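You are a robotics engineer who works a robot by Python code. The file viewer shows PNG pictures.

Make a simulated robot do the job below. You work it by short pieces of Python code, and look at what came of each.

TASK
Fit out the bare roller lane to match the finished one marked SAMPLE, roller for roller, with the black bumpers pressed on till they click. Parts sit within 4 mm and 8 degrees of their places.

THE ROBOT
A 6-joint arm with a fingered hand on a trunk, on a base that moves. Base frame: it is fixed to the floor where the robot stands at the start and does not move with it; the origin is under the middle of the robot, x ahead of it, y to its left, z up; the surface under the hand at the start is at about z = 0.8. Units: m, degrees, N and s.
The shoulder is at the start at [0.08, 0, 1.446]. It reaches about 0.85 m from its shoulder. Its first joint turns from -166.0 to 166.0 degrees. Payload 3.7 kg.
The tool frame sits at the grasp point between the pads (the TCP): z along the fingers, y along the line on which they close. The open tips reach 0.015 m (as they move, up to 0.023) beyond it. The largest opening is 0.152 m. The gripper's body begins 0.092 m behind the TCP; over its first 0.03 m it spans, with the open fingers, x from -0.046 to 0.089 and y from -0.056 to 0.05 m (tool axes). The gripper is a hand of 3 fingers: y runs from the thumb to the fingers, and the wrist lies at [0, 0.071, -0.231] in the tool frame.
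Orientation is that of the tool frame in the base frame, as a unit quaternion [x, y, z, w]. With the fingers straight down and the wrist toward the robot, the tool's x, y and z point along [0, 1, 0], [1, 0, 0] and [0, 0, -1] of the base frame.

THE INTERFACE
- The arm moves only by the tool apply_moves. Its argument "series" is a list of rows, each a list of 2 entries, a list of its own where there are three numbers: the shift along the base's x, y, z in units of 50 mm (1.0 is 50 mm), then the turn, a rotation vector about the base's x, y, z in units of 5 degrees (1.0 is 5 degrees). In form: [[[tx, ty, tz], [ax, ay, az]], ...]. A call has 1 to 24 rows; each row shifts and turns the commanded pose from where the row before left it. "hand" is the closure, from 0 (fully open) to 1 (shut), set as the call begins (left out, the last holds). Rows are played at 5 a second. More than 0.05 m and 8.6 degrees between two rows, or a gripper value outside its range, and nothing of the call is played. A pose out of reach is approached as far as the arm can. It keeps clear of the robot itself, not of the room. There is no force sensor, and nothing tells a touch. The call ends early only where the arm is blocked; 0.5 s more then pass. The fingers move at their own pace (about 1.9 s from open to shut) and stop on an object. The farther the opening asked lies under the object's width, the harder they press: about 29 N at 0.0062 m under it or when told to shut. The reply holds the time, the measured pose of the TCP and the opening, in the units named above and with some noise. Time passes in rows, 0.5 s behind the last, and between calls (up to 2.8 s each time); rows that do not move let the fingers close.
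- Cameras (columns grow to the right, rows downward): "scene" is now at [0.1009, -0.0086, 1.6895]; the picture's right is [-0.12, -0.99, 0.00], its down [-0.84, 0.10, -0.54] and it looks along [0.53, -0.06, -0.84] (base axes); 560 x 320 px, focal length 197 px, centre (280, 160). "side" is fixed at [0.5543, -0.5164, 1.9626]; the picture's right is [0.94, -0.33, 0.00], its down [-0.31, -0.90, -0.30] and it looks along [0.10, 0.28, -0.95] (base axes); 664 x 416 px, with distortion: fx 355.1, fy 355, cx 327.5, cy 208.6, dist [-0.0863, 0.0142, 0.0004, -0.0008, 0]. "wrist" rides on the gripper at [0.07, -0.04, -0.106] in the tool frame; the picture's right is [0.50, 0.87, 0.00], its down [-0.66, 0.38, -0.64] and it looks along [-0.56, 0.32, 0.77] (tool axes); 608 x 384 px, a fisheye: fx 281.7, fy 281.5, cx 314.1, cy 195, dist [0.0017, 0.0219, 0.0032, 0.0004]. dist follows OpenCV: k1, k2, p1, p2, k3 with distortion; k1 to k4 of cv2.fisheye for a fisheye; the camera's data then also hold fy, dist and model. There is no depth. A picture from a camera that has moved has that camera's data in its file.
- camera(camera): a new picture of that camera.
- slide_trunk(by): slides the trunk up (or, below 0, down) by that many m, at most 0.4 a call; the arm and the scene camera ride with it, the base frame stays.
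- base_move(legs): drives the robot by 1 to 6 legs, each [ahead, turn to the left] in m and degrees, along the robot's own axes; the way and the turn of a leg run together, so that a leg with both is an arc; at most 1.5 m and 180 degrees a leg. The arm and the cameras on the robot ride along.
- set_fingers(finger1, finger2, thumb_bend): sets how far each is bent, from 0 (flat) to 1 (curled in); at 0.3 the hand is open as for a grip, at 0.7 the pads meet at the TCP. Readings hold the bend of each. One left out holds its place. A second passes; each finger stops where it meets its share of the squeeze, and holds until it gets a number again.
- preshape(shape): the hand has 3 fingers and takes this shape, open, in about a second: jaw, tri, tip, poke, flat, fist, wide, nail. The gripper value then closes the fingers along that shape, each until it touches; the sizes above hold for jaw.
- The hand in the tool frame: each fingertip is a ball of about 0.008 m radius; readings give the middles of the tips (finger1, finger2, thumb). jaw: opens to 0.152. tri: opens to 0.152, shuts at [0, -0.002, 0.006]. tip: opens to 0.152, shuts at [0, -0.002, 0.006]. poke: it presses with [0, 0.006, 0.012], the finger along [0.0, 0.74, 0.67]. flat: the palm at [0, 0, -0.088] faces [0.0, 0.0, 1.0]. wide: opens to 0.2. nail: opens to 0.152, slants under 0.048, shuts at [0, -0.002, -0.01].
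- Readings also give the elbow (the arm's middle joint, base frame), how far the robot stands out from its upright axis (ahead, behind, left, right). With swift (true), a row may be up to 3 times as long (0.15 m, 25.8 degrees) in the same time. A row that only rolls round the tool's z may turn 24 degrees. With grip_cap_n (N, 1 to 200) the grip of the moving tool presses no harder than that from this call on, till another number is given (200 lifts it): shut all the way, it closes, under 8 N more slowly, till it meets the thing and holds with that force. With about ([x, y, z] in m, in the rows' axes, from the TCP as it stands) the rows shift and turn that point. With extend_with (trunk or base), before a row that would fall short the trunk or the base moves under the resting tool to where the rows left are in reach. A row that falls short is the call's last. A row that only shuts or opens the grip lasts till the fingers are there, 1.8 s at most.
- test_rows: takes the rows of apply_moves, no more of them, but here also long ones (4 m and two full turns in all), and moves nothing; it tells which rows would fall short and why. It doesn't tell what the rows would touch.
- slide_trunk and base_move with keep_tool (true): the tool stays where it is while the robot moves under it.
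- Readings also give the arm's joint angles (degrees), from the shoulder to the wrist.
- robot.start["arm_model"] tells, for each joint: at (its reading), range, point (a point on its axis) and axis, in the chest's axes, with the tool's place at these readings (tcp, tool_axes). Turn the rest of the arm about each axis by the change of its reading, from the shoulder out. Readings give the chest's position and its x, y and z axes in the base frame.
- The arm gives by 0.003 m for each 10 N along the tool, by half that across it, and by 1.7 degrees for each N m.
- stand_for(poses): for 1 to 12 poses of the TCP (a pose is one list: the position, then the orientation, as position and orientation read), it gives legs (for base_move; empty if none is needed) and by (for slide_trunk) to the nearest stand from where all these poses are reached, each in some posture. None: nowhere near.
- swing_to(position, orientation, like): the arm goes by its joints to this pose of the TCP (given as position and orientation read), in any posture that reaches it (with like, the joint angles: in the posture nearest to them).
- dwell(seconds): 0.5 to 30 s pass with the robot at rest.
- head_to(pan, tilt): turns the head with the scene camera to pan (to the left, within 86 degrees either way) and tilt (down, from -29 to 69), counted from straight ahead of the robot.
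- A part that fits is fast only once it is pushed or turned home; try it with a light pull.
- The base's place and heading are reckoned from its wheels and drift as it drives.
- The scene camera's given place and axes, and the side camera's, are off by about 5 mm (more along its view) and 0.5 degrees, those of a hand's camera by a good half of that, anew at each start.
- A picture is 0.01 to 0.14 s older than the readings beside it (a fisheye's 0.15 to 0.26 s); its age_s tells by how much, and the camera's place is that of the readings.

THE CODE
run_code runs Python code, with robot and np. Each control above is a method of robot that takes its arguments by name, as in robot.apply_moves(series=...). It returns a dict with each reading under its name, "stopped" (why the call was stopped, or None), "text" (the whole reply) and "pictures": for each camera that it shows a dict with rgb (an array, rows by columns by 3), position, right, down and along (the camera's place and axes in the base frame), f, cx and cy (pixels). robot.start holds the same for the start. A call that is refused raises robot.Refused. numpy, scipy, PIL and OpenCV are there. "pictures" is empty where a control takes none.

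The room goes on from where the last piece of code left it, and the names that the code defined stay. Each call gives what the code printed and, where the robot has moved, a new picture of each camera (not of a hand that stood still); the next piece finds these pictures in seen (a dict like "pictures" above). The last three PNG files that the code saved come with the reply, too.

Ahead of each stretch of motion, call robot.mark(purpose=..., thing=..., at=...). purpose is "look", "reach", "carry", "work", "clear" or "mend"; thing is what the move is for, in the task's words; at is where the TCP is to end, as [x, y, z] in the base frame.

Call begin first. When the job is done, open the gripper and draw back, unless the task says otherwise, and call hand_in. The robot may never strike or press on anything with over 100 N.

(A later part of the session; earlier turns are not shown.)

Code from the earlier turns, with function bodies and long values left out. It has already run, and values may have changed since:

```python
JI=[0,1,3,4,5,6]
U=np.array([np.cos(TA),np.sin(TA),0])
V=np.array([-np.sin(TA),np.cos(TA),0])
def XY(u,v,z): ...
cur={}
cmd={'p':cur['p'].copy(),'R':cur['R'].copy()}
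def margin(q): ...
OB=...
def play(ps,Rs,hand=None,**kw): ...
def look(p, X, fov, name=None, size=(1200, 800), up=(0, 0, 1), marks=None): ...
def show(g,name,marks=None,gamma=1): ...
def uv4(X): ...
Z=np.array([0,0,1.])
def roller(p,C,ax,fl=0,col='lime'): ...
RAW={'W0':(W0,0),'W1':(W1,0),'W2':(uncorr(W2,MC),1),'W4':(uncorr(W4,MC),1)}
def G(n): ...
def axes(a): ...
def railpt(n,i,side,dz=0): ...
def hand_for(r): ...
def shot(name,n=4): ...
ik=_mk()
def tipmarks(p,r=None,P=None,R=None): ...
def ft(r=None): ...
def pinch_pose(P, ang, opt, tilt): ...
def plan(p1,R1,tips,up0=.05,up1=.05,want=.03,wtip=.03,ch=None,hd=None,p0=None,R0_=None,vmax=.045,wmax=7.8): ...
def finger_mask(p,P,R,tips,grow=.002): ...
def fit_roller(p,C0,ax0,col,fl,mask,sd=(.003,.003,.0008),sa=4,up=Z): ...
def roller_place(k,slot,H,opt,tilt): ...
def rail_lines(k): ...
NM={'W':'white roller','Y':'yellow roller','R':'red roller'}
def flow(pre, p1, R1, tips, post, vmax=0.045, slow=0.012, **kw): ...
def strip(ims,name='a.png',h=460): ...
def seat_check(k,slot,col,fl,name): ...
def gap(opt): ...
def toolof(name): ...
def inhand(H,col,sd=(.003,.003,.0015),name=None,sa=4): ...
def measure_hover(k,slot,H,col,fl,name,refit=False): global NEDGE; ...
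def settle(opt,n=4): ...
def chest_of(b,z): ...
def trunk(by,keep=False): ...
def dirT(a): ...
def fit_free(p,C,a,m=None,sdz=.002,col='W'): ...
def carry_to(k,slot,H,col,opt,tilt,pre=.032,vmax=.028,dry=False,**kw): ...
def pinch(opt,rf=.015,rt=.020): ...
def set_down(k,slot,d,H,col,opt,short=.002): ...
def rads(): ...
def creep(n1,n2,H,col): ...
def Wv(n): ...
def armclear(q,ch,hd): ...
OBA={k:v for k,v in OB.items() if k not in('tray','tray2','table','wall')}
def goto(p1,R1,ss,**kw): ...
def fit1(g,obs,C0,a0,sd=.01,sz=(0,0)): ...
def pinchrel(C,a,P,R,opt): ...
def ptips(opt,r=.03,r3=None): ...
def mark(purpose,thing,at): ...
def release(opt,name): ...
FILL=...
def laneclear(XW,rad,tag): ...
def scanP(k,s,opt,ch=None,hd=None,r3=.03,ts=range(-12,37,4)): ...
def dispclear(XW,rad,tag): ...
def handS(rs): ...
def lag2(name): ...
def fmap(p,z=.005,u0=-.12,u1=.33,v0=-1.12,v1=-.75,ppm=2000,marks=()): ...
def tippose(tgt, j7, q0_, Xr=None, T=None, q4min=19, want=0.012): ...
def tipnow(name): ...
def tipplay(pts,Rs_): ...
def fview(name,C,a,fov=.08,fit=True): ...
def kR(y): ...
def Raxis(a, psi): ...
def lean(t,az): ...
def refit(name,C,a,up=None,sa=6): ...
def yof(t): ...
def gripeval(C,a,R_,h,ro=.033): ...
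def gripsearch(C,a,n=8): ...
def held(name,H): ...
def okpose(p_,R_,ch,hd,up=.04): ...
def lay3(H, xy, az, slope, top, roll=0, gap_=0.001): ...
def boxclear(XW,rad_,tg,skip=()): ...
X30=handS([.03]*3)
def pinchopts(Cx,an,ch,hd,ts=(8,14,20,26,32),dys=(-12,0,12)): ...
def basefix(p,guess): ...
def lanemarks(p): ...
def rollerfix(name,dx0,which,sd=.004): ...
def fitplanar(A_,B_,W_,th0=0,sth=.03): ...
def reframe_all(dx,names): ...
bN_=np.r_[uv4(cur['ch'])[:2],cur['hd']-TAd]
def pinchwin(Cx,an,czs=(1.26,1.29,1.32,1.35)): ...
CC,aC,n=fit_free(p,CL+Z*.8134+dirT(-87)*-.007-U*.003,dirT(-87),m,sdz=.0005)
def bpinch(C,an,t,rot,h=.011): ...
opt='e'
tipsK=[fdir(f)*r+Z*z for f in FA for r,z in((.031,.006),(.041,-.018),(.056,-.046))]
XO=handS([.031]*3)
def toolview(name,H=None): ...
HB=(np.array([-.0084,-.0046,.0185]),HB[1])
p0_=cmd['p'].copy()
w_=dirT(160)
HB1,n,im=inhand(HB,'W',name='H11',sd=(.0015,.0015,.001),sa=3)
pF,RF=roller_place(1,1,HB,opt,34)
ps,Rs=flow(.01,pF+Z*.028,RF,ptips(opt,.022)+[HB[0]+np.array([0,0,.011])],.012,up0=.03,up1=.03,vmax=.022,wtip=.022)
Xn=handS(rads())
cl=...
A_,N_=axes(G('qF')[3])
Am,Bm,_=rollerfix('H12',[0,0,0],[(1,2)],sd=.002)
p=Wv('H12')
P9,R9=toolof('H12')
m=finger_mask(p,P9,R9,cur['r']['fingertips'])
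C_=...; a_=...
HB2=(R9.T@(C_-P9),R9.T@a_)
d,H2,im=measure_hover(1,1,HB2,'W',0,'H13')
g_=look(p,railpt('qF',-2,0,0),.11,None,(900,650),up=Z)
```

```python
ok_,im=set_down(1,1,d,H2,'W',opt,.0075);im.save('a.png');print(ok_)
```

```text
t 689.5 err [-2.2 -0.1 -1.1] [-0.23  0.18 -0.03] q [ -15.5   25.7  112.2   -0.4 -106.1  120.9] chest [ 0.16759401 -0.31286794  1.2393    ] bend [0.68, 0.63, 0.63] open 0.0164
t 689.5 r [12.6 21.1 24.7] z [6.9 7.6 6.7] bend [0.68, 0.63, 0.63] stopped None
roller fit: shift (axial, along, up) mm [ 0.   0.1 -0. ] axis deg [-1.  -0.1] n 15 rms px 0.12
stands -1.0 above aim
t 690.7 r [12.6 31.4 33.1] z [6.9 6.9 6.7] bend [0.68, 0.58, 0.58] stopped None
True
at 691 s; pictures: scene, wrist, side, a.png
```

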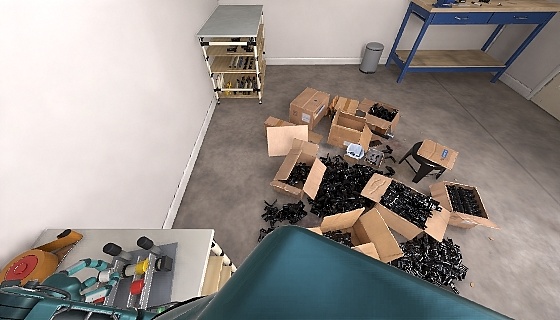

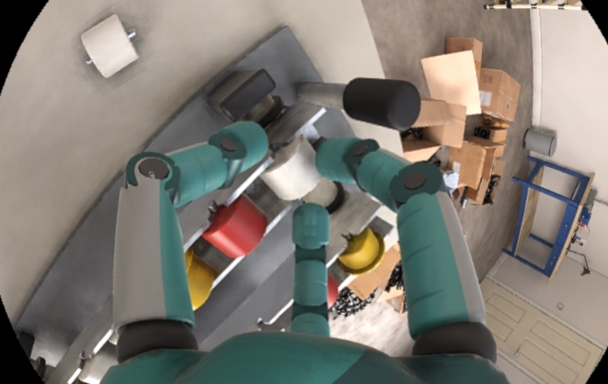

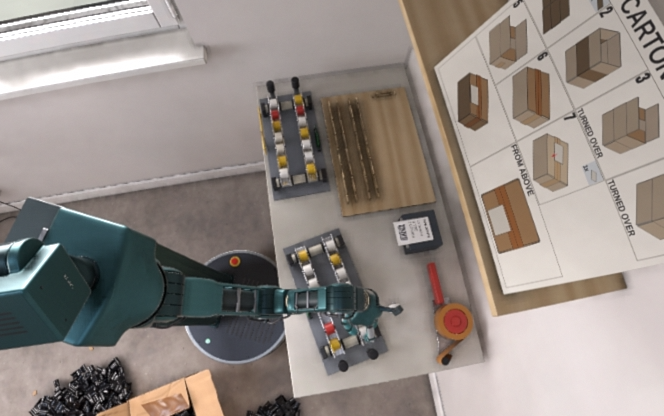

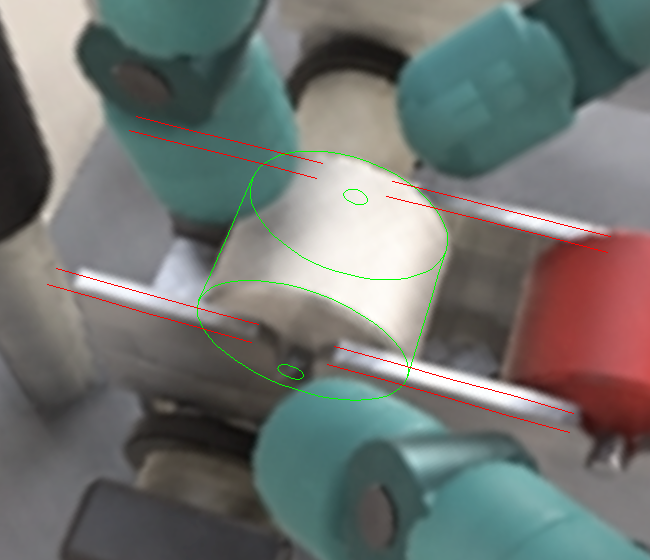

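```python
FILL[(1,1)]='W';R3=.030
n_=list(RAW)[-1];p=Wv(n_);P9,R9=toolof(n_);CC2,aC2,n=fit_free(p,CC,dirT(88),finger_mask(p,P9,R9,cur['r']['fingertips']),sdz=.0005);anC=np.degrees(np.arctan2(aC2@V,aC2@U));print(uv4(CC2),anC,n)
for cz in(1.30,1.31,1.32,1.33,1.34):
    ch,hd=chest_of(bN_,cz);o=[]
    for t in(12,15,18,21,24):
        p_,R_=pinch_pose(CC2+Z*.011,anC,'e',t);ok,q,d=okpose(p_,R_,ch,hd,.03)
        if ok: o.append((t,round(float(d),3),round(margin(ik(p_+Z*.03,R_,ch,hd)[0])),boxclear(p_+X30[0]@R_.T,X30[1],X30[2],('table','C'))[0]))
    print(cz,o,'near3',scanP(-1,3,'e',ch,hd,ts=range(16,37,4)))
```

```text
roller fit: shift (axial, along, up) mm [4.9 3.3 0.4] axis deg [-0.8 -3.2] n 97 rms px 0.4
roller fit: shift (axial, along, up) mm [-0.  -0.1  0.3] axis deg [-0.1 -3. ] n 97 rms px 0.38
roller fit: shift (axial, along, up) mm [-0.  -0.   0.2] axis deg [-0.  -2.9] n 97 rms px 0.37
[ 0.8404 -0.4185  0.8144] 88.90040251187659 97
1.3 [(18, 0.594, 7, 38.8), (21, 0.583, 7, 32.9), (24, 0.574, 7, 27.1)] near3 [(32, 13, 126), (36, 16, 126)]
1.31 [(18, 0.598, 9, 38.8), (21, 0.588, 9, 32.9), (24, 0.578, 9, 27.1)] near3 [(28, 10, 127), (32, 13, 126), (36, 16, 127)]
1.32 [(18, 0.602, 11, 38.8), (21, 0.592, 11, 32.9), (24, 0.582, 11, 27.1)] near3 [(20, 5, 127), (24, 8, 127), (28, 10, 126), (32, 13, 126), (36, 16, 127)]
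1.33 [(21, 0.596, 13, 32.9), (24, 0.587, 12, 27.1)] near3 [(20, 5, 126), (24, 8, 126), (28, 10, 126), (32, 13, 126), (36, 16, 127)]
1.34 [(21, 0.601, 15, 32.9), (24, 0.591, 14, 27.1)] near3 [(20, 5, 126), (24, 8, 126), (28, 10, 126), (32, 13, 126), (36, 16, 127)]
at 691 s; pictures: none, as the robot has not moved
```

```python
trunk(1.325-cur['ch'][2])
OBA.pop('C');OB.pop('C');CCc=CC2*[1,1,0]+Z*.8134;HT=np.array([-.0110,-.0064,.0182])
RP_=pinch_pose(CCc,anC,'e',22)[1];pP=CCc-RP_@HT
ps,Rs,info=plan(pP+Z*.028,RP_,tipsK,up0=.002,up1=.03,want=.03,wtip=.025,vmax=.035);print(info)
cl=np.array([(boxclear(a_+XO[0]@b_.T,XO[1],XO[2])[0],laneclear(a_+XO[0]@b_.T,XO[1],XO[2])[0],armclear(ik(a_,b_,cur['ch'],cur['hd'])[0],cur['ch'],cur['hd'])[0]*1e3,margin(ik(a_,b_,cur['ch'],cur['hd'])[0])) for a_,b_ in zip(ps,Rs)]);print(cl.min(0))
assert cl.min(0)[:3].min()>12 and cl.min(0)[3]>2
mark('mend','white roller fetched from the floor',pP)
play(ps+ps[-1:],Rs+Rs[-1:],hand=float(hand_for(.030)),grip_cap_n=12);ft();shot('x',1)
pw=shot('H14',8);P9,R9=toolof('H14');m=finger_mask(pw,P9,R9,cur['r']['fingertips']);C_,a_,n=fit_free(pw,CCc,dirT(anC),m,sdz=.0005)
print(uv4(C_),np.degrees(np.arctan2(a_@V,a_@U)),uv4(P9-cmd['p']),n)
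g_=look(pw,C_,.11,None,(800,760),up=Z)
strip([show(g_,None,[],.9),show(g_,None,roller(g_,C_,a_)+tipmarks(g_,None,P9,R9),.9)],'a.png',h=760)
```

```text
t 692.3 [ 0.7292 -0.4682  0.9898] [ 0.7296 -0.4679  0.9901] [ 0.16809445 -0.31256867  1.3249    ] [ -15.5   25.7  112.1   -0.3 -105.9  121. ]
{'rows': 13, 'arm': np.float64(0.053), 'tip': np.float64(0.027), 'margin': np.float64(7.7), 'zmax': np.float64(0.99), 'q': [-6.0, 44.0, 50.0, 33.0, -104.0, 41.0]}
[ 27.1         34.6        117.71440515   7.67420873]
t 696.0 err [-0.6 -1.5  0.3] [-0.06 -0.02 -0.01] q [  -6.4   43.7   51.    32.9 -104.1   41.5] chest [ 0.16799459 -0.31246852  1.3249    ] bend [0.58, 0.58, 0.59] open 0.0421
t 696.0 r [29.9 29.6 31. ] z [7.1 7.  7.2] bend [0.58, 0.58, 0.59] stopped None
roller fit: shift (axial, along, up) mm [-3.2  1.   1.6] axis deg [-0.4  2.3] n 59 rms px 0.42
roller fit: shift (axial, along, up) mm [ 0.2 -0.   0.4] axis deg [-0.   2.1] n 59 rms px 0.38
roller fit: shift (axial, along, up) mm [ 0.1 -0.   0.3] axis deg [0.1 1.8] n 59 rms px 0.36
[ 0.8413 -0.4214  0.8157] 89.25153118525985 [-0.0001 -0.002   0.0009] 59
at 696 s; pictures: scene, wrist, side, a.png
```

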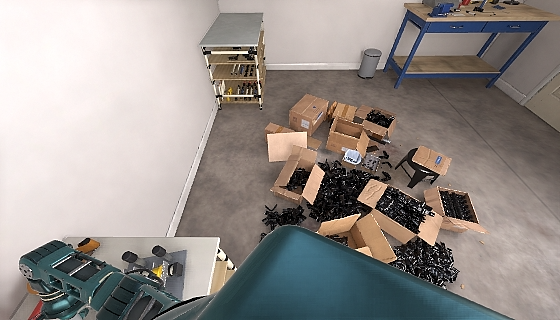

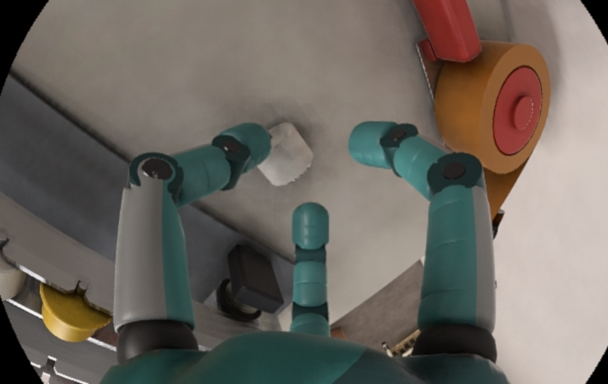

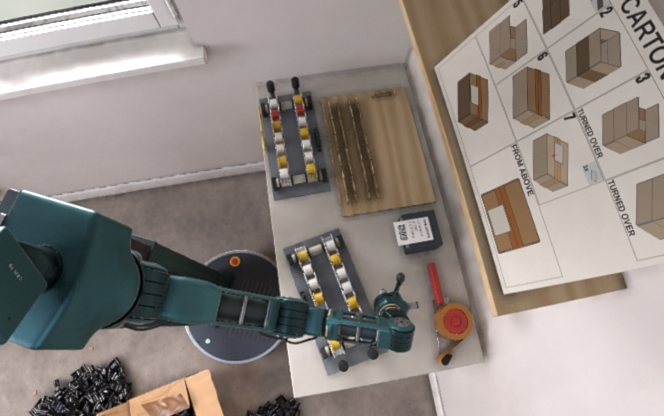

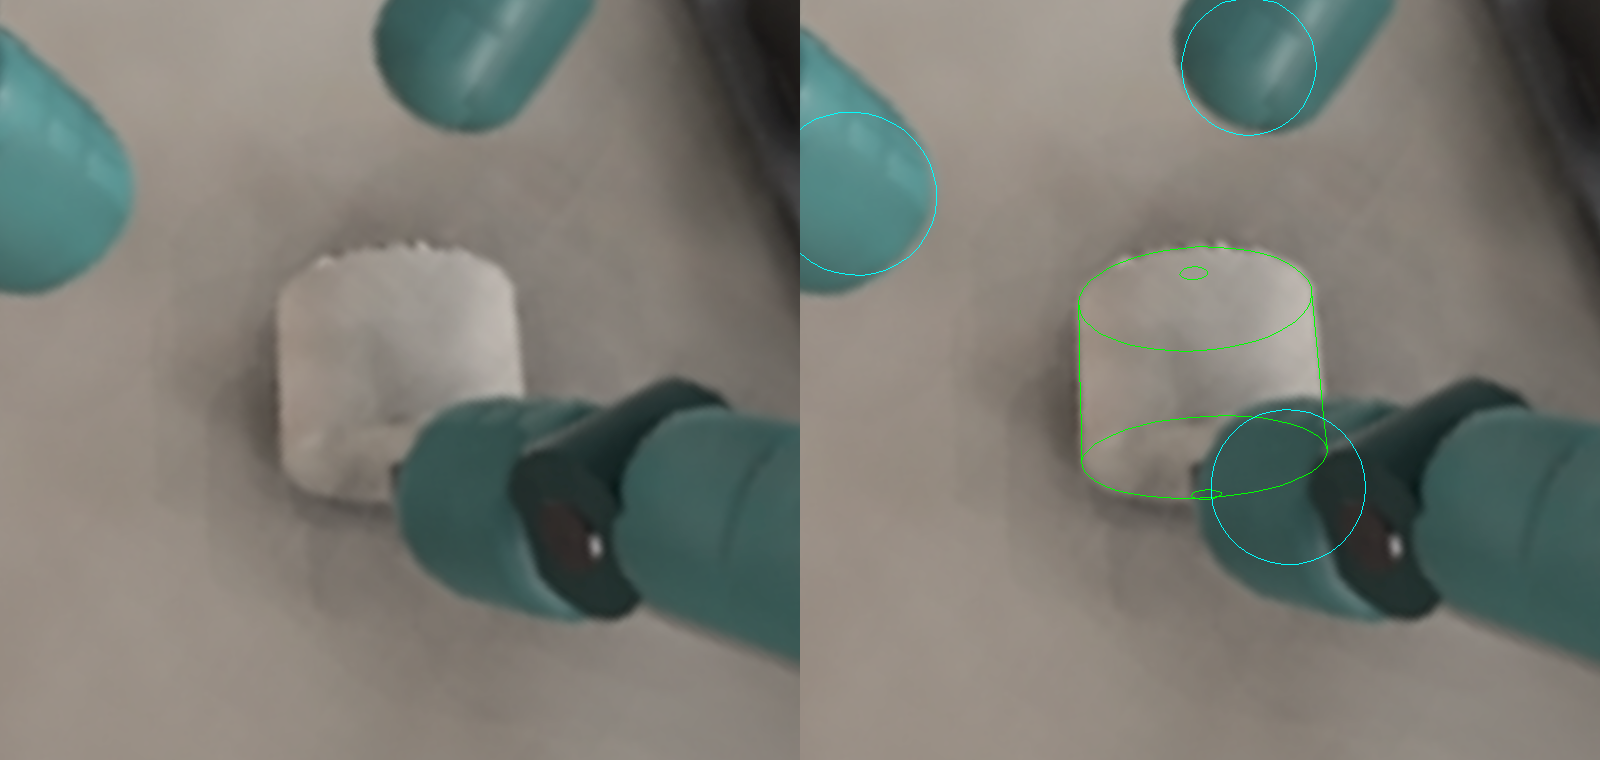

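```python
CCc=XY(.8414,-.4198,.8136);anC=89.2;RP_=pinch_pose(CCc,anC,'e',22)[1];pP=CCc-RP_@HT
goto(pP,RP_,[.08,.3,.6,.85,.97,1]);shot('x',1)
pw=shot('H15',8);P9,R9=toolof('H15');m=finger_mask(pw,P9,R9,cur['r']['fingertips']);C_,a_,n=fit_free(pw,CCc+P9-cmd['p'],dirT(anC),m,sdz=.0003)
print(uv4(C_),np.degrees(np.arctan2(a_@V,a_@U)),uv4(P9-cmd['p']),n);pinchrel(C_,a_,P9,R9,opt);print('in hand',(R9.T@(C_-P9)*1e3).round(1));lag2('H15')
strip([toolview('H7'),toolview('H9'),toolview('H15',(R9.T@(C_-P9),R9.T@a_))],'a.png',h=520)
```

```text
t 697.5 err [-1.  -0.2  0.2] [-0.06  0.01  0.28] q [ -6.3  45.5  41.5  32.  -97.8  36.8] chest [ 0.16799445 -0.31256852  1.3249    ] bend [0.58, 0.58, 0.59] open 0.0421
roller fit: shift (axial, along, up) mm [ 1.2 -0.6  0.1] axis deg [-0.1  0.3] n 49 rms px 0.3
roller fit: shift (axial, along, up) mm [0.1 0.  0.1] axis deg [-0.1  0.7] n 48 rms px 0.29
roller fit: shift (axial, along, up) mm [ 0.  -0.   0.1] axis deg [-0.1  0.6] n 49 rms px 0.27
[ 0.841  -0.4195  0.8143] 89.42748555279091 [ 0.0001 -0.001   0.0005] 49
tip axial -27.1 side -5.4 up 9.3
tip axial 25.4 side -6.3 up 8.8
in hand [-10.8  -7.8  17.7]
by joints [-0.6 -1.  -0.4] by camera pose [ 0.1 -1.   0.5] turn 0.18
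at 698 s; pictures: scene, wrist, side, a.png
```

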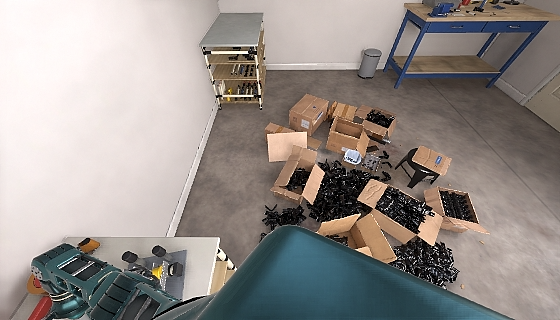

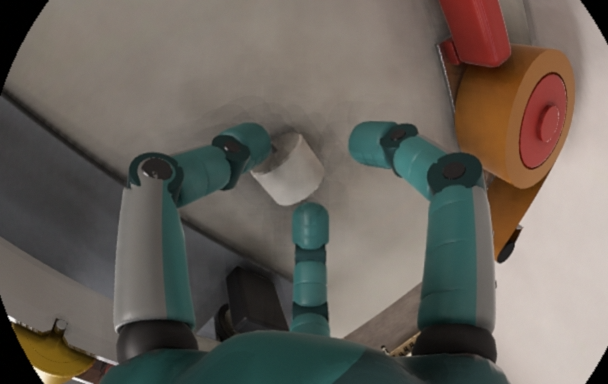

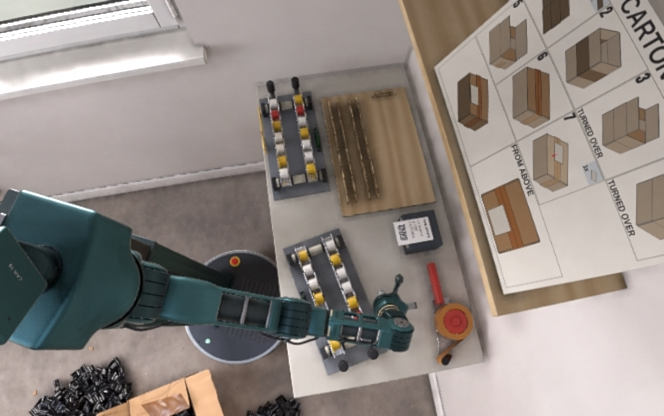

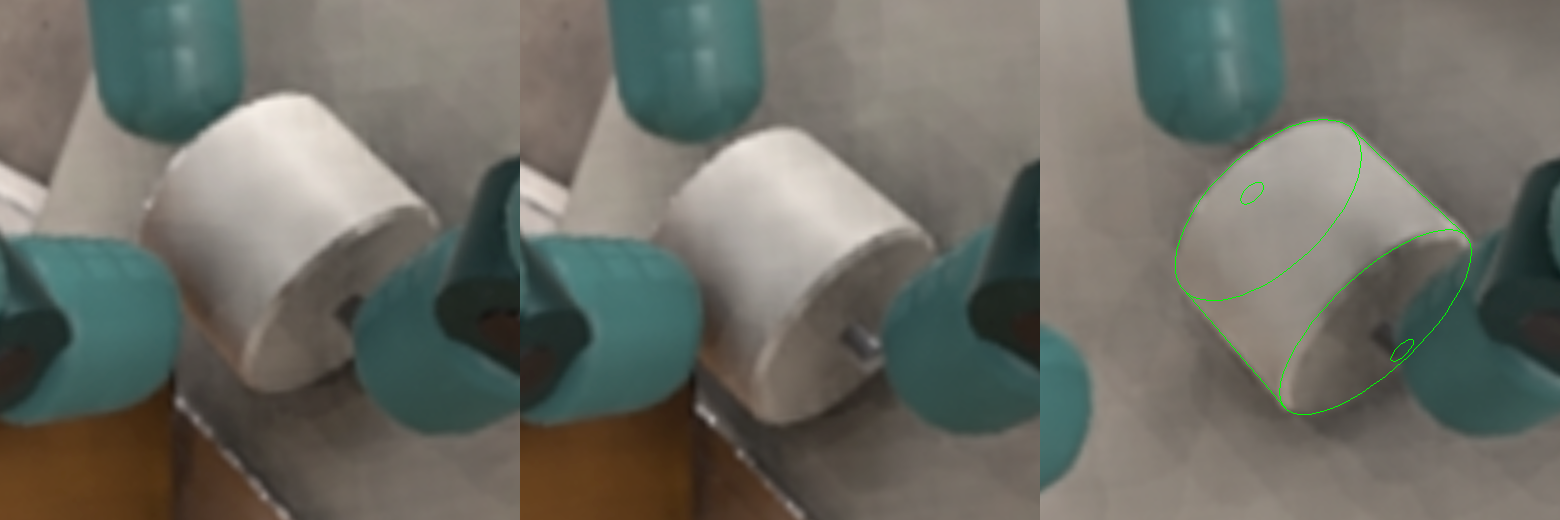

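```python
import inspect
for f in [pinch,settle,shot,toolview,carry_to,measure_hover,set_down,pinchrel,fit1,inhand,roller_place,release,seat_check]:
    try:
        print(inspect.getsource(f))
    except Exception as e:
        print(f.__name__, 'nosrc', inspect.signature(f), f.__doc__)
print(cur(), rads(), opt)
```

```text
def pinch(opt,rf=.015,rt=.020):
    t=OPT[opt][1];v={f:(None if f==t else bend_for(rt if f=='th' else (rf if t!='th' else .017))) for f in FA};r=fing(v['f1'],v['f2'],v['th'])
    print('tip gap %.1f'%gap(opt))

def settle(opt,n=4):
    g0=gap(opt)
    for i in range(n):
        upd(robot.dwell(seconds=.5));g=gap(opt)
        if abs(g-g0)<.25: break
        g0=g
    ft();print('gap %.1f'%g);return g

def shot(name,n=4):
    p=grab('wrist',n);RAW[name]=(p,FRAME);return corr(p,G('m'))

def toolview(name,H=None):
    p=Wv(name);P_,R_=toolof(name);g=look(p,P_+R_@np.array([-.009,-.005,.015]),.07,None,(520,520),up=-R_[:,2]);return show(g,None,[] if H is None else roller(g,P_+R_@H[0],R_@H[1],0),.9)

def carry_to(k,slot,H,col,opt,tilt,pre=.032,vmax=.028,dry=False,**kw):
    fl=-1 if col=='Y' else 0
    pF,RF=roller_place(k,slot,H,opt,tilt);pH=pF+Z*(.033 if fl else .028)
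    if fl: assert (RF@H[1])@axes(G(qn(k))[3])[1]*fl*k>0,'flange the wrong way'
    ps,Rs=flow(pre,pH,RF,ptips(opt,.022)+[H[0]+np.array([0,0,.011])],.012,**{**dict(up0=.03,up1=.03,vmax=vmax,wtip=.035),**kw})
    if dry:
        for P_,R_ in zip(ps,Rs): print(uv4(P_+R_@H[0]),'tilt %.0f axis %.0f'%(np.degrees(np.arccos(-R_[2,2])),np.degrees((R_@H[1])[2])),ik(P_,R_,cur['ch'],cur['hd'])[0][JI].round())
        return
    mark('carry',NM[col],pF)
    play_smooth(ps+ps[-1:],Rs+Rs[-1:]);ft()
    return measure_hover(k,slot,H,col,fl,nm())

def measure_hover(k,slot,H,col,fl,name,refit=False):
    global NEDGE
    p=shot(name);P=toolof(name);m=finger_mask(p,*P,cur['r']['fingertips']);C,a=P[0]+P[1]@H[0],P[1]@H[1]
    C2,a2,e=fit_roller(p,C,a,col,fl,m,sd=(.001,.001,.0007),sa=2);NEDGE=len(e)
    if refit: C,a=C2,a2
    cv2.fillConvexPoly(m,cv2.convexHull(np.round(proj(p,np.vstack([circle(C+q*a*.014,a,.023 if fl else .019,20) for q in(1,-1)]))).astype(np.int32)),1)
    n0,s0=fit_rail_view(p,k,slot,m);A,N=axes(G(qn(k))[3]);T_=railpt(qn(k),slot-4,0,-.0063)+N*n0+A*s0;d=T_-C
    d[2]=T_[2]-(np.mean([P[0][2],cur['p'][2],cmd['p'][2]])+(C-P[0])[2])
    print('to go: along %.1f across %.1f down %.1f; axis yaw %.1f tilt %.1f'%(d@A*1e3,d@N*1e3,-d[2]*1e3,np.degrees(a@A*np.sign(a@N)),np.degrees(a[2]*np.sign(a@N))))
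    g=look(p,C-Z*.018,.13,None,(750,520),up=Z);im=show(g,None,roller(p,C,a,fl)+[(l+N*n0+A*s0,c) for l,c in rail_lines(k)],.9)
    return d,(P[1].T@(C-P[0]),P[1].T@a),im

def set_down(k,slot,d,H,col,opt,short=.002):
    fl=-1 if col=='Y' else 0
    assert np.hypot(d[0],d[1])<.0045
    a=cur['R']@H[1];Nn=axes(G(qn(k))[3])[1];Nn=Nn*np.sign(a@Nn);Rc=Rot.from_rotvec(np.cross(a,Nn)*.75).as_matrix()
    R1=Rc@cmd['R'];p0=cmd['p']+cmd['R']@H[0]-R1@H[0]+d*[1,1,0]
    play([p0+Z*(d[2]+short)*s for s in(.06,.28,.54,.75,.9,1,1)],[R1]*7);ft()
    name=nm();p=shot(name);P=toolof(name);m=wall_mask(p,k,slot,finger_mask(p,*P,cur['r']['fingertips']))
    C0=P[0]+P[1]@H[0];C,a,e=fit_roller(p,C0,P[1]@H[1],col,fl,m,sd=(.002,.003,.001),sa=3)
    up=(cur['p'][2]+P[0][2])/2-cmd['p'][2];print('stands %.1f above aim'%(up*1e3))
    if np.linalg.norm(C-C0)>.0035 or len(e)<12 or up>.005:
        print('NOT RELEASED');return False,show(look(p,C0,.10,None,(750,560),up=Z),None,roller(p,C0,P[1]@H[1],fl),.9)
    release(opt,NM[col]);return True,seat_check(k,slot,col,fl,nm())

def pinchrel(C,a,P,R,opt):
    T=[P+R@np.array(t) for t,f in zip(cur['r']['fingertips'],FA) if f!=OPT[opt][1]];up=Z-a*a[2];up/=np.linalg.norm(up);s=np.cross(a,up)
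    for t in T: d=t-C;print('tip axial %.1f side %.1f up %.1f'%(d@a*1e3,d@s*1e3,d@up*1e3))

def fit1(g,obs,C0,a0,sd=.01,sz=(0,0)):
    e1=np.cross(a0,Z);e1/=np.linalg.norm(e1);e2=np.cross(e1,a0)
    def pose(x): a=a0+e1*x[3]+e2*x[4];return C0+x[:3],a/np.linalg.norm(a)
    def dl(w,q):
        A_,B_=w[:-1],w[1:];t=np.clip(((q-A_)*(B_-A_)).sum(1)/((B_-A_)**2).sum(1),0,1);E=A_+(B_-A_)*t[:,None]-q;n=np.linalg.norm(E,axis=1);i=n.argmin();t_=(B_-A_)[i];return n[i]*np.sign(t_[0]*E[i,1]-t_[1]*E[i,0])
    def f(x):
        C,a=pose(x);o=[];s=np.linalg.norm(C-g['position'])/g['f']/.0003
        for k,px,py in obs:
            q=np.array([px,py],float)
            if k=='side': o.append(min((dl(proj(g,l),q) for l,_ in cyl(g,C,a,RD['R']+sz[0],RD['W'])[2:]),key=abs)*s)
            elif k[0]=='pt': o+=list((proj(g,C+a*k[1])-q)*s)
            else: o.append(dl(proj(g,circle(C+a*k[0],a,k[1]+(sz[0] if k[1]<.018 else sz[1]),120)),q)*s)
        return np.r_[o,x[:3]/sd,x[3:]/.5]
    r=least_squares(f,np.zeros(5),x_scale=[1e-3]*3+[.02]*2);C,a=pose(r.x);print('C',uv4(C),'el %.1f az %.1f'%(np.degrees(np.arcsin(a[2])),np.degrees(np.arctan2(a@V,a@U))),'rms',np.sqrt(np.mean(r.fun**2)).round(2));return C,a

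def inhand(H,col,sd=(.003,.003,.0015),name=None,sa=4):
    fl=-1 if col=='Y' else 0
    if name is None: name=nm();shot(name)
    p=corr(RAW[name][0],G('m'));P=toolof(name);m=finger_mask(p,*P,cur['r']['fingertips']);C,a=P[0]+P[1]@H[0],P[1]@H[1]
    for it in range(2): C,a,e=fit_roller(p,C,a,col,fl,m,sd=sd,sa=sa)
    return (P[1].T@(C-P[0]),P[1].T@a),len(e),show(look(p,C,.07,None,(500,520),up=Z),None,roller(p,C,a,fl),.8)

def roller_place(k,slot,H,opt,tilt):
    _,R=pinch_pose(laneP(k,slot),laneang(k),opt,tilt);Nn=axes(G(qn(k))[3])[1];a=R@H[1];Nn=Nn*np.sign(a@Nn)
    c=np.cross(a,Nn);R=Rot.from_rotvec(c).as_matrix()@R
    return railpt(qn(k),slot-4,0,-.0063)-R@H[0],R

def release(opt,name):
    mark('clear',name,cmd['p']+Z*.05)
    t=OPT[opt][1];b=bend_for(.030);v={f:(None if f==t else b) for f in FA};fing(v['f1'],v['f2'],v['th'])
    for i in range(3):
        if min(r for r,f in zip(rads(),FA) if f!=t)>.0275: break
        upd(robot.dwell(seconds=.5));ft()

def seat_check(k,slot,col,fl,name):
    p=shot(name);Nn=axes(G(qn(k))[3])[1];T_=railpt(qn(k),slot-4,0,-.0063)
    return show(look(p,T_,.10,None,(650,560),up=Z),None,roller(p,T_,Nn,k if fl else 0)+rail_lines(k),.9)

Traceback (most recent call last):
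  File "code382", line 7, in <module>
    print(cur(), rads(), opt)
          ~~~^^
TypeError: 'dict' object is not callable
at 698 s; pictures: none, as the robot has not moved
```

```python
print(rads(),opt,cmd['p'])
pinch(opt); settle(opt,2)
shot('H16')
H0=(np.array([-.0084,-.0045,.0182]),np.array([.5,-.865,-.05])/np.linalg.norm([.5,-.865,-.05]))
ims=[toolview('H16',H0),toolview('H10',H0),toolview('W178',H0)]
strip(ims)
```

```text
[0.02988009 0.02958462 0.03100145] e [ 0.7630309  -0.5571986   0.83524209]
t 698.8 r [29.9 22.1 22.5] z [7.1 8.4 5.6] bend [0.58, 0.62, 0.62] stopped None
tip gap 39.0
t 699.3 r [29.9 22.1 22.5] z [7.1 8.4 5.6] bend [0.58, 0.62, 0.62] stopped None
gap 39.0
at 699 s; pictures: scene, wrist, side, a.png
```

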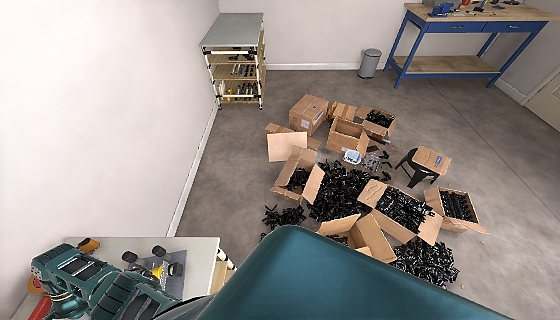

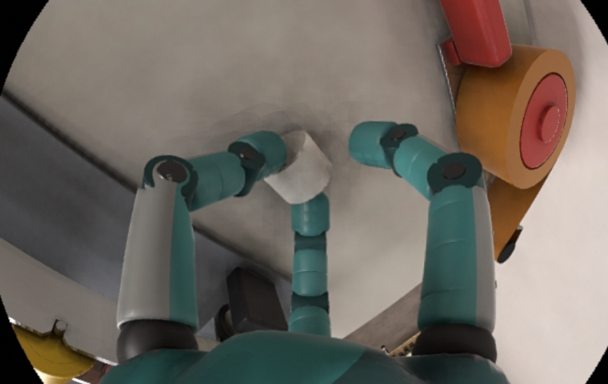

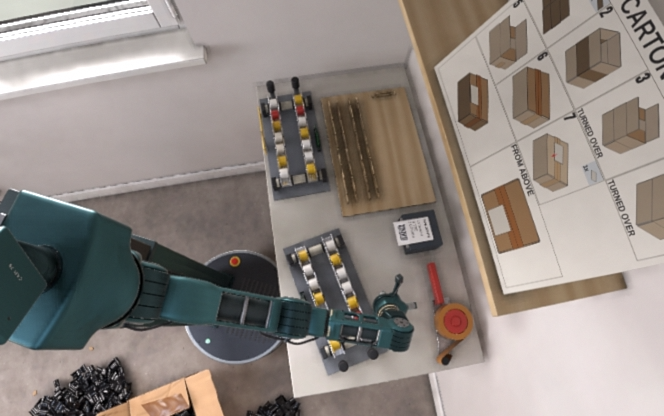

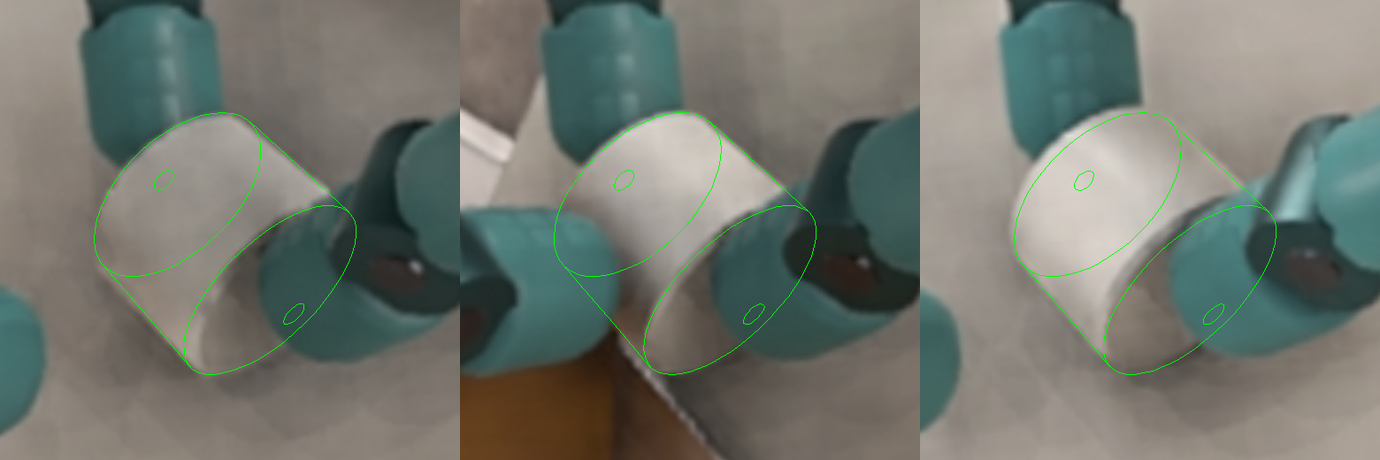

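```python
H,n,im=inhand(H0,'W',name='H16')
print(H[0]*1e3,H[1],n)
P=toolof('H16');pinchrel(P[0]+P[1]@H[0],P[1]@H[1],*P,opt)
print(cur['r']['fingertips'])
print(uv4(P[0]+P[1]@H[0]),P[1]@H[1])
p=Wv('H16');g=look(p,P[0]+P[1]@H0[0],.075,None,(900,900),up=-P[1][:,2])
strip([show(g,None,[],1.0),show(g,None,roller(g,P[0]+P[1]@H[0],P[1]@H[1],0),1.0)],h=800)
```

```text
roller fit: shift (axial, along, up) mm [0.3 0.3 0.6] axis deg [-3.2 -1.1] n 36 rms px 0.2
roller fit: shift (axial, along, up) mm [0.1 0.  0.2] axis deg [-0.1 -0.8] n 36 rms px 0.18
[-7.78496892 -4.4811848  17.55391507] [ 0.44252293 -0.89586558 -0.03997892] 36
tip axial -18.6 side -6.7 up 8.0
tip axial 20.3 side -4.7 up 10.1
[[0.0259, 0.0149, 0.0071], [-0.0191, 0.0111, 0.0084], [0.0005, -0.0225, 0.0056]]
[ 0.845  -0.4208  0.8165] [0.10753932 0.99409202 0.01470878]
at 699 s; pictures: a.png
```

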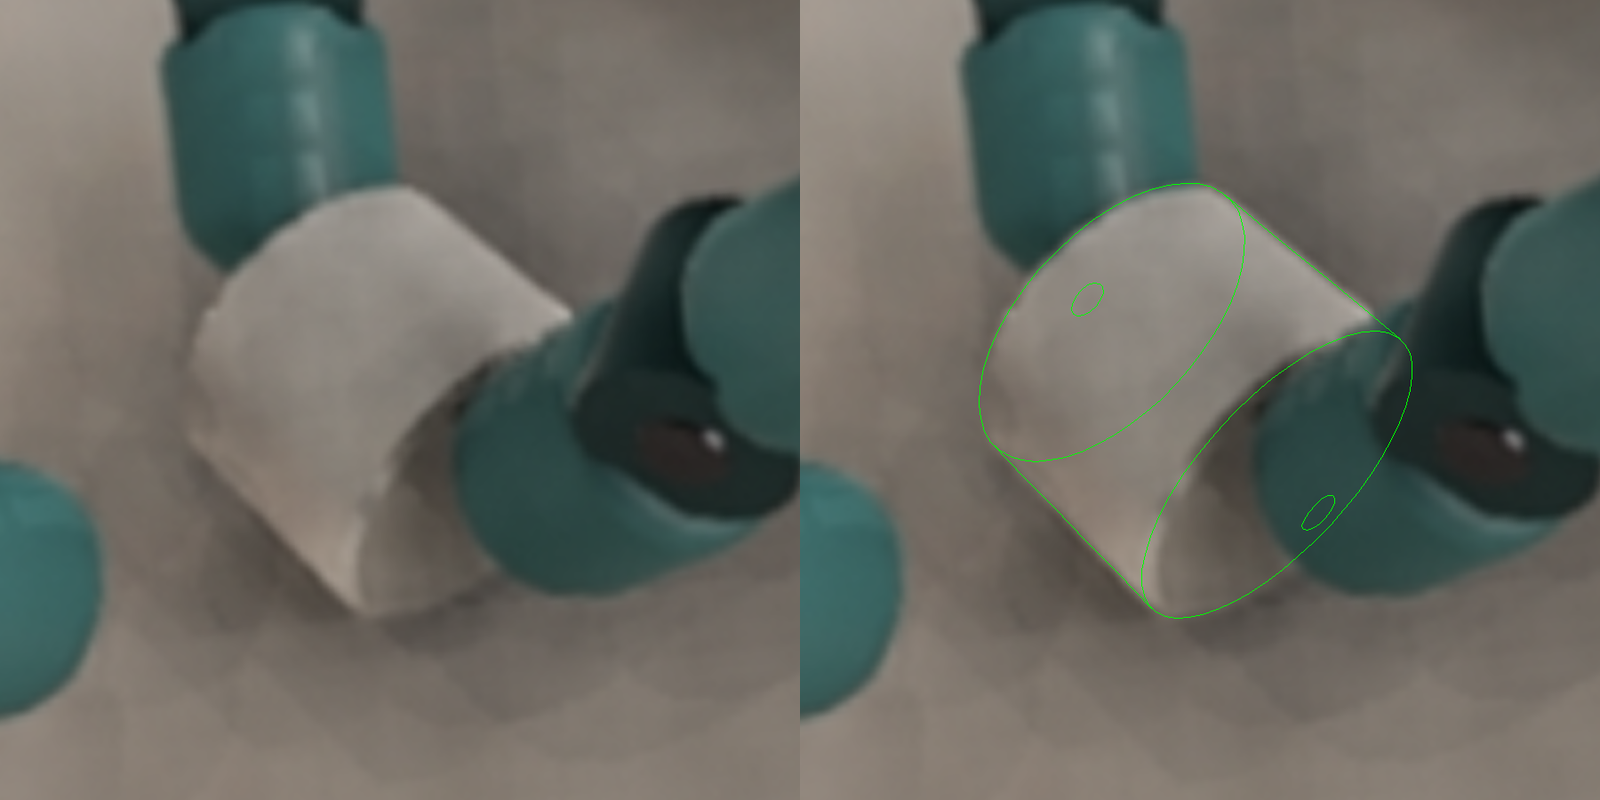

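```python
pF,RF=roller_place(-1,3,H,'e',24)
mark('carry',NM['W'],pF)
play([cmd['p']+Z*.022*s for s in(.1,.35,.65,.9,1)],[cmd['R']]*5);ft();print('gap',gap(opt))
shot('H17')
strip([toolview('H16',H),toolview('H17',H)])
```

```text
t 700.6 err [ 0.  -0.8 -0.2] [-0.06  0.01  0.28] q [  -6.3   44.6   48.2   32.6 -102.8   39.9] chest [ 0.16809445 -0.31256867  1.3249    ] bend [0.58, 0.62, 0.62] open 0.0304
t 700.6 r [29.9 22.1 22.5] z [7.1 8.4 5.6] bend [0.58, 0.62, 0.62] stopped None
gap 38.99948717611553
at 701 s; pictures: scene, wrist, side, a.png
```

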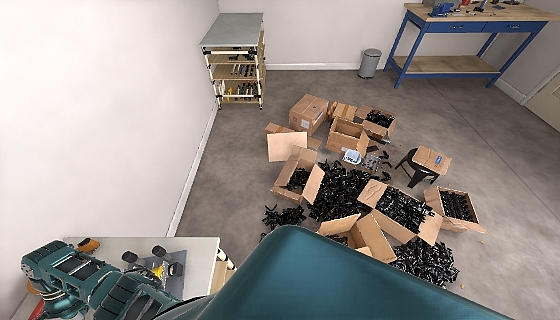

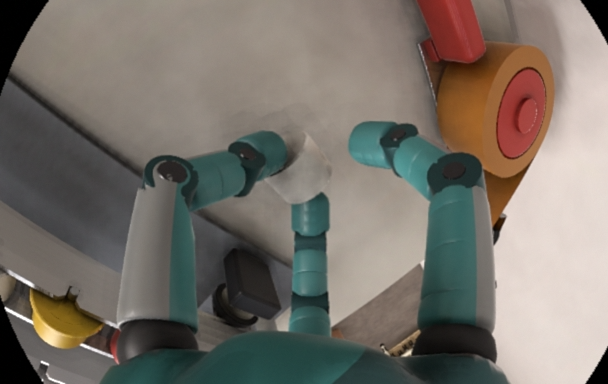

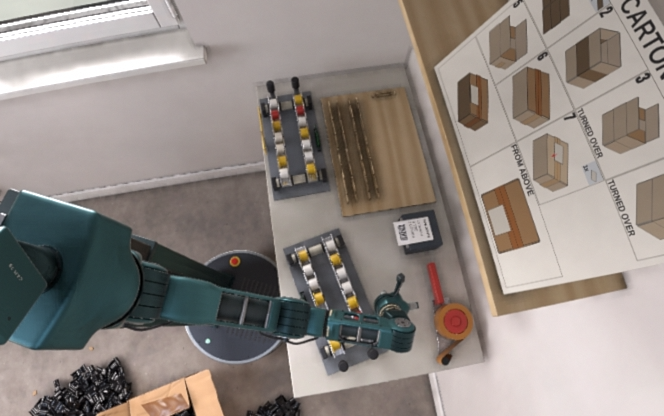

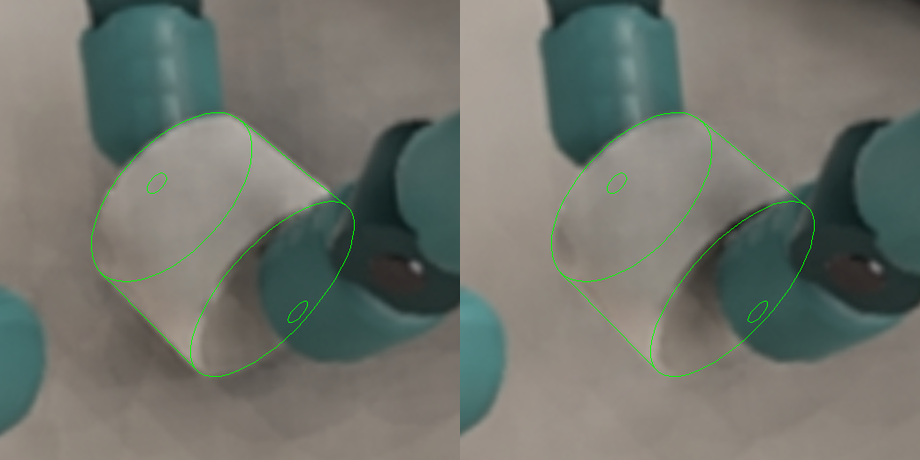

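```python
print(creep('H16','H17',H,'W'))
HS=handS(rads())
for tilt in (22,24,26,28):
    try:
        pF,RF=roller_place(-1,3,H,'e',tilt);pH=pF+Z*.028
        ps,Rs=flow(.015,pH,RF,ptips(opt,.022)+[H[0]+np.array([0,0,.011])],.012,up0=.03,up1=.03,vmax=.022,wtip=.022)
        bc=min(boxclear(HS[0]@R_.T+P_,HS[1],HS[2]) for P_,R_ in zip(ps[2:],Rs[2:]));lc=min(laneclear(HS[0]@R_.T+P_,HS[1],HS[2]) for P_,R_ in zip(ps,Rs))
        rc=min(laneclear((P_+R_@H[0])[None],np.array([.021]),np.array(['roller'])) for P_,R_ in zip(ps,Rs))
        print(tilt,len(ps),bc,lc,rc,'final',laneclear(HS[0]@RF.T+pF+Z*.006,HS[1],HS[2]),ik(pF,RF,cur['ch'],cur['hd'])[0][JI].round())
        H30=handS(np.array([.03,.03,.03]));print('   open',laneclear(H30[0]@RF.T+pF+Z*.006,H30[1],H30[2]))
        pinchrel(pF+RF@H[0],RF@H[1],pF,RF,opt)
    except Exception as e: print(tilt,'fail',repr(e))
```

```text
[1.079 0.907]
{'arm': 0.061, 'tip': 0.022, 'margin': 5.0, 'zmax': 0.965, 'q': [-16.0, 6.0, 133.0, 9.0, -107.0, 133.0]}
22 17 (8.9, 'th', 'lane3') (26.1, 'f2', 'n4') (13.3, 'roller', 'n4') final (9.8, 'f1', 'n2') [-16.   2. 128.   9. -97. 131.]
   open (9.8, 'f1', 'n2')
tip axial -18.6 side -6.7 up 8.0
tip axial 20.3 side -4.7 up 10.1
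{'arm': 0.061, 'tip': 0.022, 'margin': 5.0, 'zmax': 0.963, 'q': [-18.0, 5.0, 133.0, 7.0, -106.0, 133.0]}
24 17 (8.7, 'th', 'lane3') (25.7, 'f2', 'n4') (13.3, 'roller', 'n4') final (11.2, 'f1', 'n2') [-18.   1. 128.   7. -96. 131.]
   open (11.2, 'f1', 'n2')
tip axial -18.6 side -7.0 up 7.7
tip axial 20.3 side -5.0 up 10.0
{'arm': 0.061, 'tip': 0.022, 'margin': 5.0, 'zmax': 0.963, 'q': [-20.0, 5.0, 133.0, 4.0, -105.0, 132.0]}
26 17 (8.6, 'th', 'lane3') (25.3, 'f2', 'n4') (13.3, 'roller', 'n4') final (11.6, 'f2', 'n4') [-20.   0. 128.   4. -95. 131.]
   open (12.4, 'f2', 'n4')
tip axial -18.6 side -7.2 up 7.5
tip axial 20.3 side -5.4 up 9.8
{'arm': 0.061, 'tip': 0.022, 'margin': 5.0, 'zmax': 0.963, 'q': [-21.0, 4.0, 133.0, 1.0, -104.0, 132.0]}
28 17 (8.4, 'th', 'lane3') (24.8, 'f2', 'n4') (13.3, 'roller', 'n4') final (11.0, 'f2', 'n4') [-21.  -0. 128.   1. -94. 132.]
   open (12.0, 'f2', 'n4')
tip axial -18.6 side -7.5 up 7.2
tip axial 20.3 side -5.7 up 9.6
at 701 s; pictures: none, as the robot has not moved
```

```python
ims=[]
for n_ in('H16','H17'):
    P=toolof(n_);p=Wv(n_);g=look(p,P[0]+P[1]@H0[0],.06,None,(800,800),up=-P[1][:,2])
    a_=g['rgb'].astype(float);lo,hi=np.percentile(a_,[15,99.5]);g={**g,'rgb':np.clip((a_-lo)/(hi-lo)*255,0,255).astype(np.uint8)}
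    ims.append(show(g,None,roller(g,P[0]+P[1]@H[0],P[1]@H[1],0),1.0))
strip(ims,h=750)
Hb,n,im=inhand(H,'W',name='H17');print(Hb[0]*1e3,Hb[1],n)
```

```text
roller fit: shift (axial, along, up) mm [-0.  -0.1  0.1] axis deg [ 0.5 -0. ] n 9 rms px 0.16
roller fit: shift (axial, along, up) mm [ 0.   0.  -0.1] axis deg [-0.2 -0. ] n 8 rms px 0.17
[-7.84297341 -4.51383396 17.52300098] [ 0.44566553 -0.8944149  -0.03747286] 8
at 701 s; pictures: a.png
```

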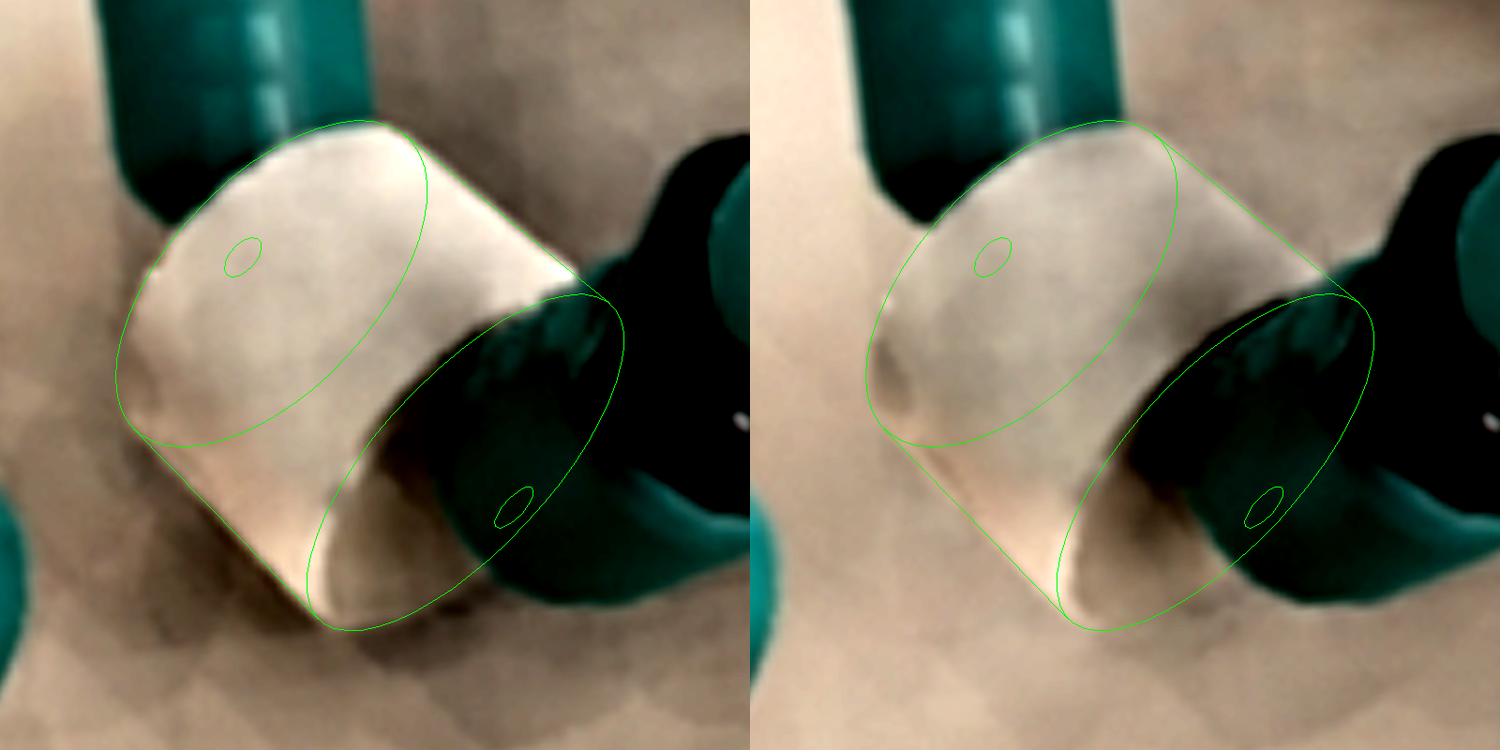

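```python
d,H2,im=carry_to(-1,3,H,'W','e',24,pre=.015,wtip=.022,vmax=.022)
print(gap(opt),H2,NEDGE)
last=[k for k in RAW][-1];print(last)
strip([im,toolview(last,H)],h=600)
```

```text
{'arm': 0.061, 'tip': 0.022, 'margin': 5.0, 'zmax': 0.963, 'q': [-18.0, 5.0, 133.0, 7.0, -106.0, 133.0]}
t 704.4 err [ 0.6 -1.2 -0.2] [-0.15  0.43  0.21] q [ -17.9    4.1  131.4    6.5 -103.   131.9] chest [ 0.16799459 -0.31246852  1.3249    ] bend [0.58, 0.62, 0.62] open 0.0304
t 704.4 r [29.9 22.1 22.5] z [7.1 8.4 5.6] bend [0.58, 0.62, 0.62] stopped None
roller fit: shift (axial, along, up) mm [-0.3 -0.   0.1] axis deg [0.6 0. ] n 26 rms px 0.24
rail in view: dn -1.0 (score 68) ds 1.2 (score 53) n 222
to go: along 2.9 across -1.1 down 27.8; axis yaw 0.2 tilt -0.1
38.99948717611553 (array([-0.00778497, -0.00448118,  0.01755392]), array([ 0.44252293, -0.89586558, -0.03997892])) 26
W186
at 704 s; pictures: scene, wrist, side, a.png
```

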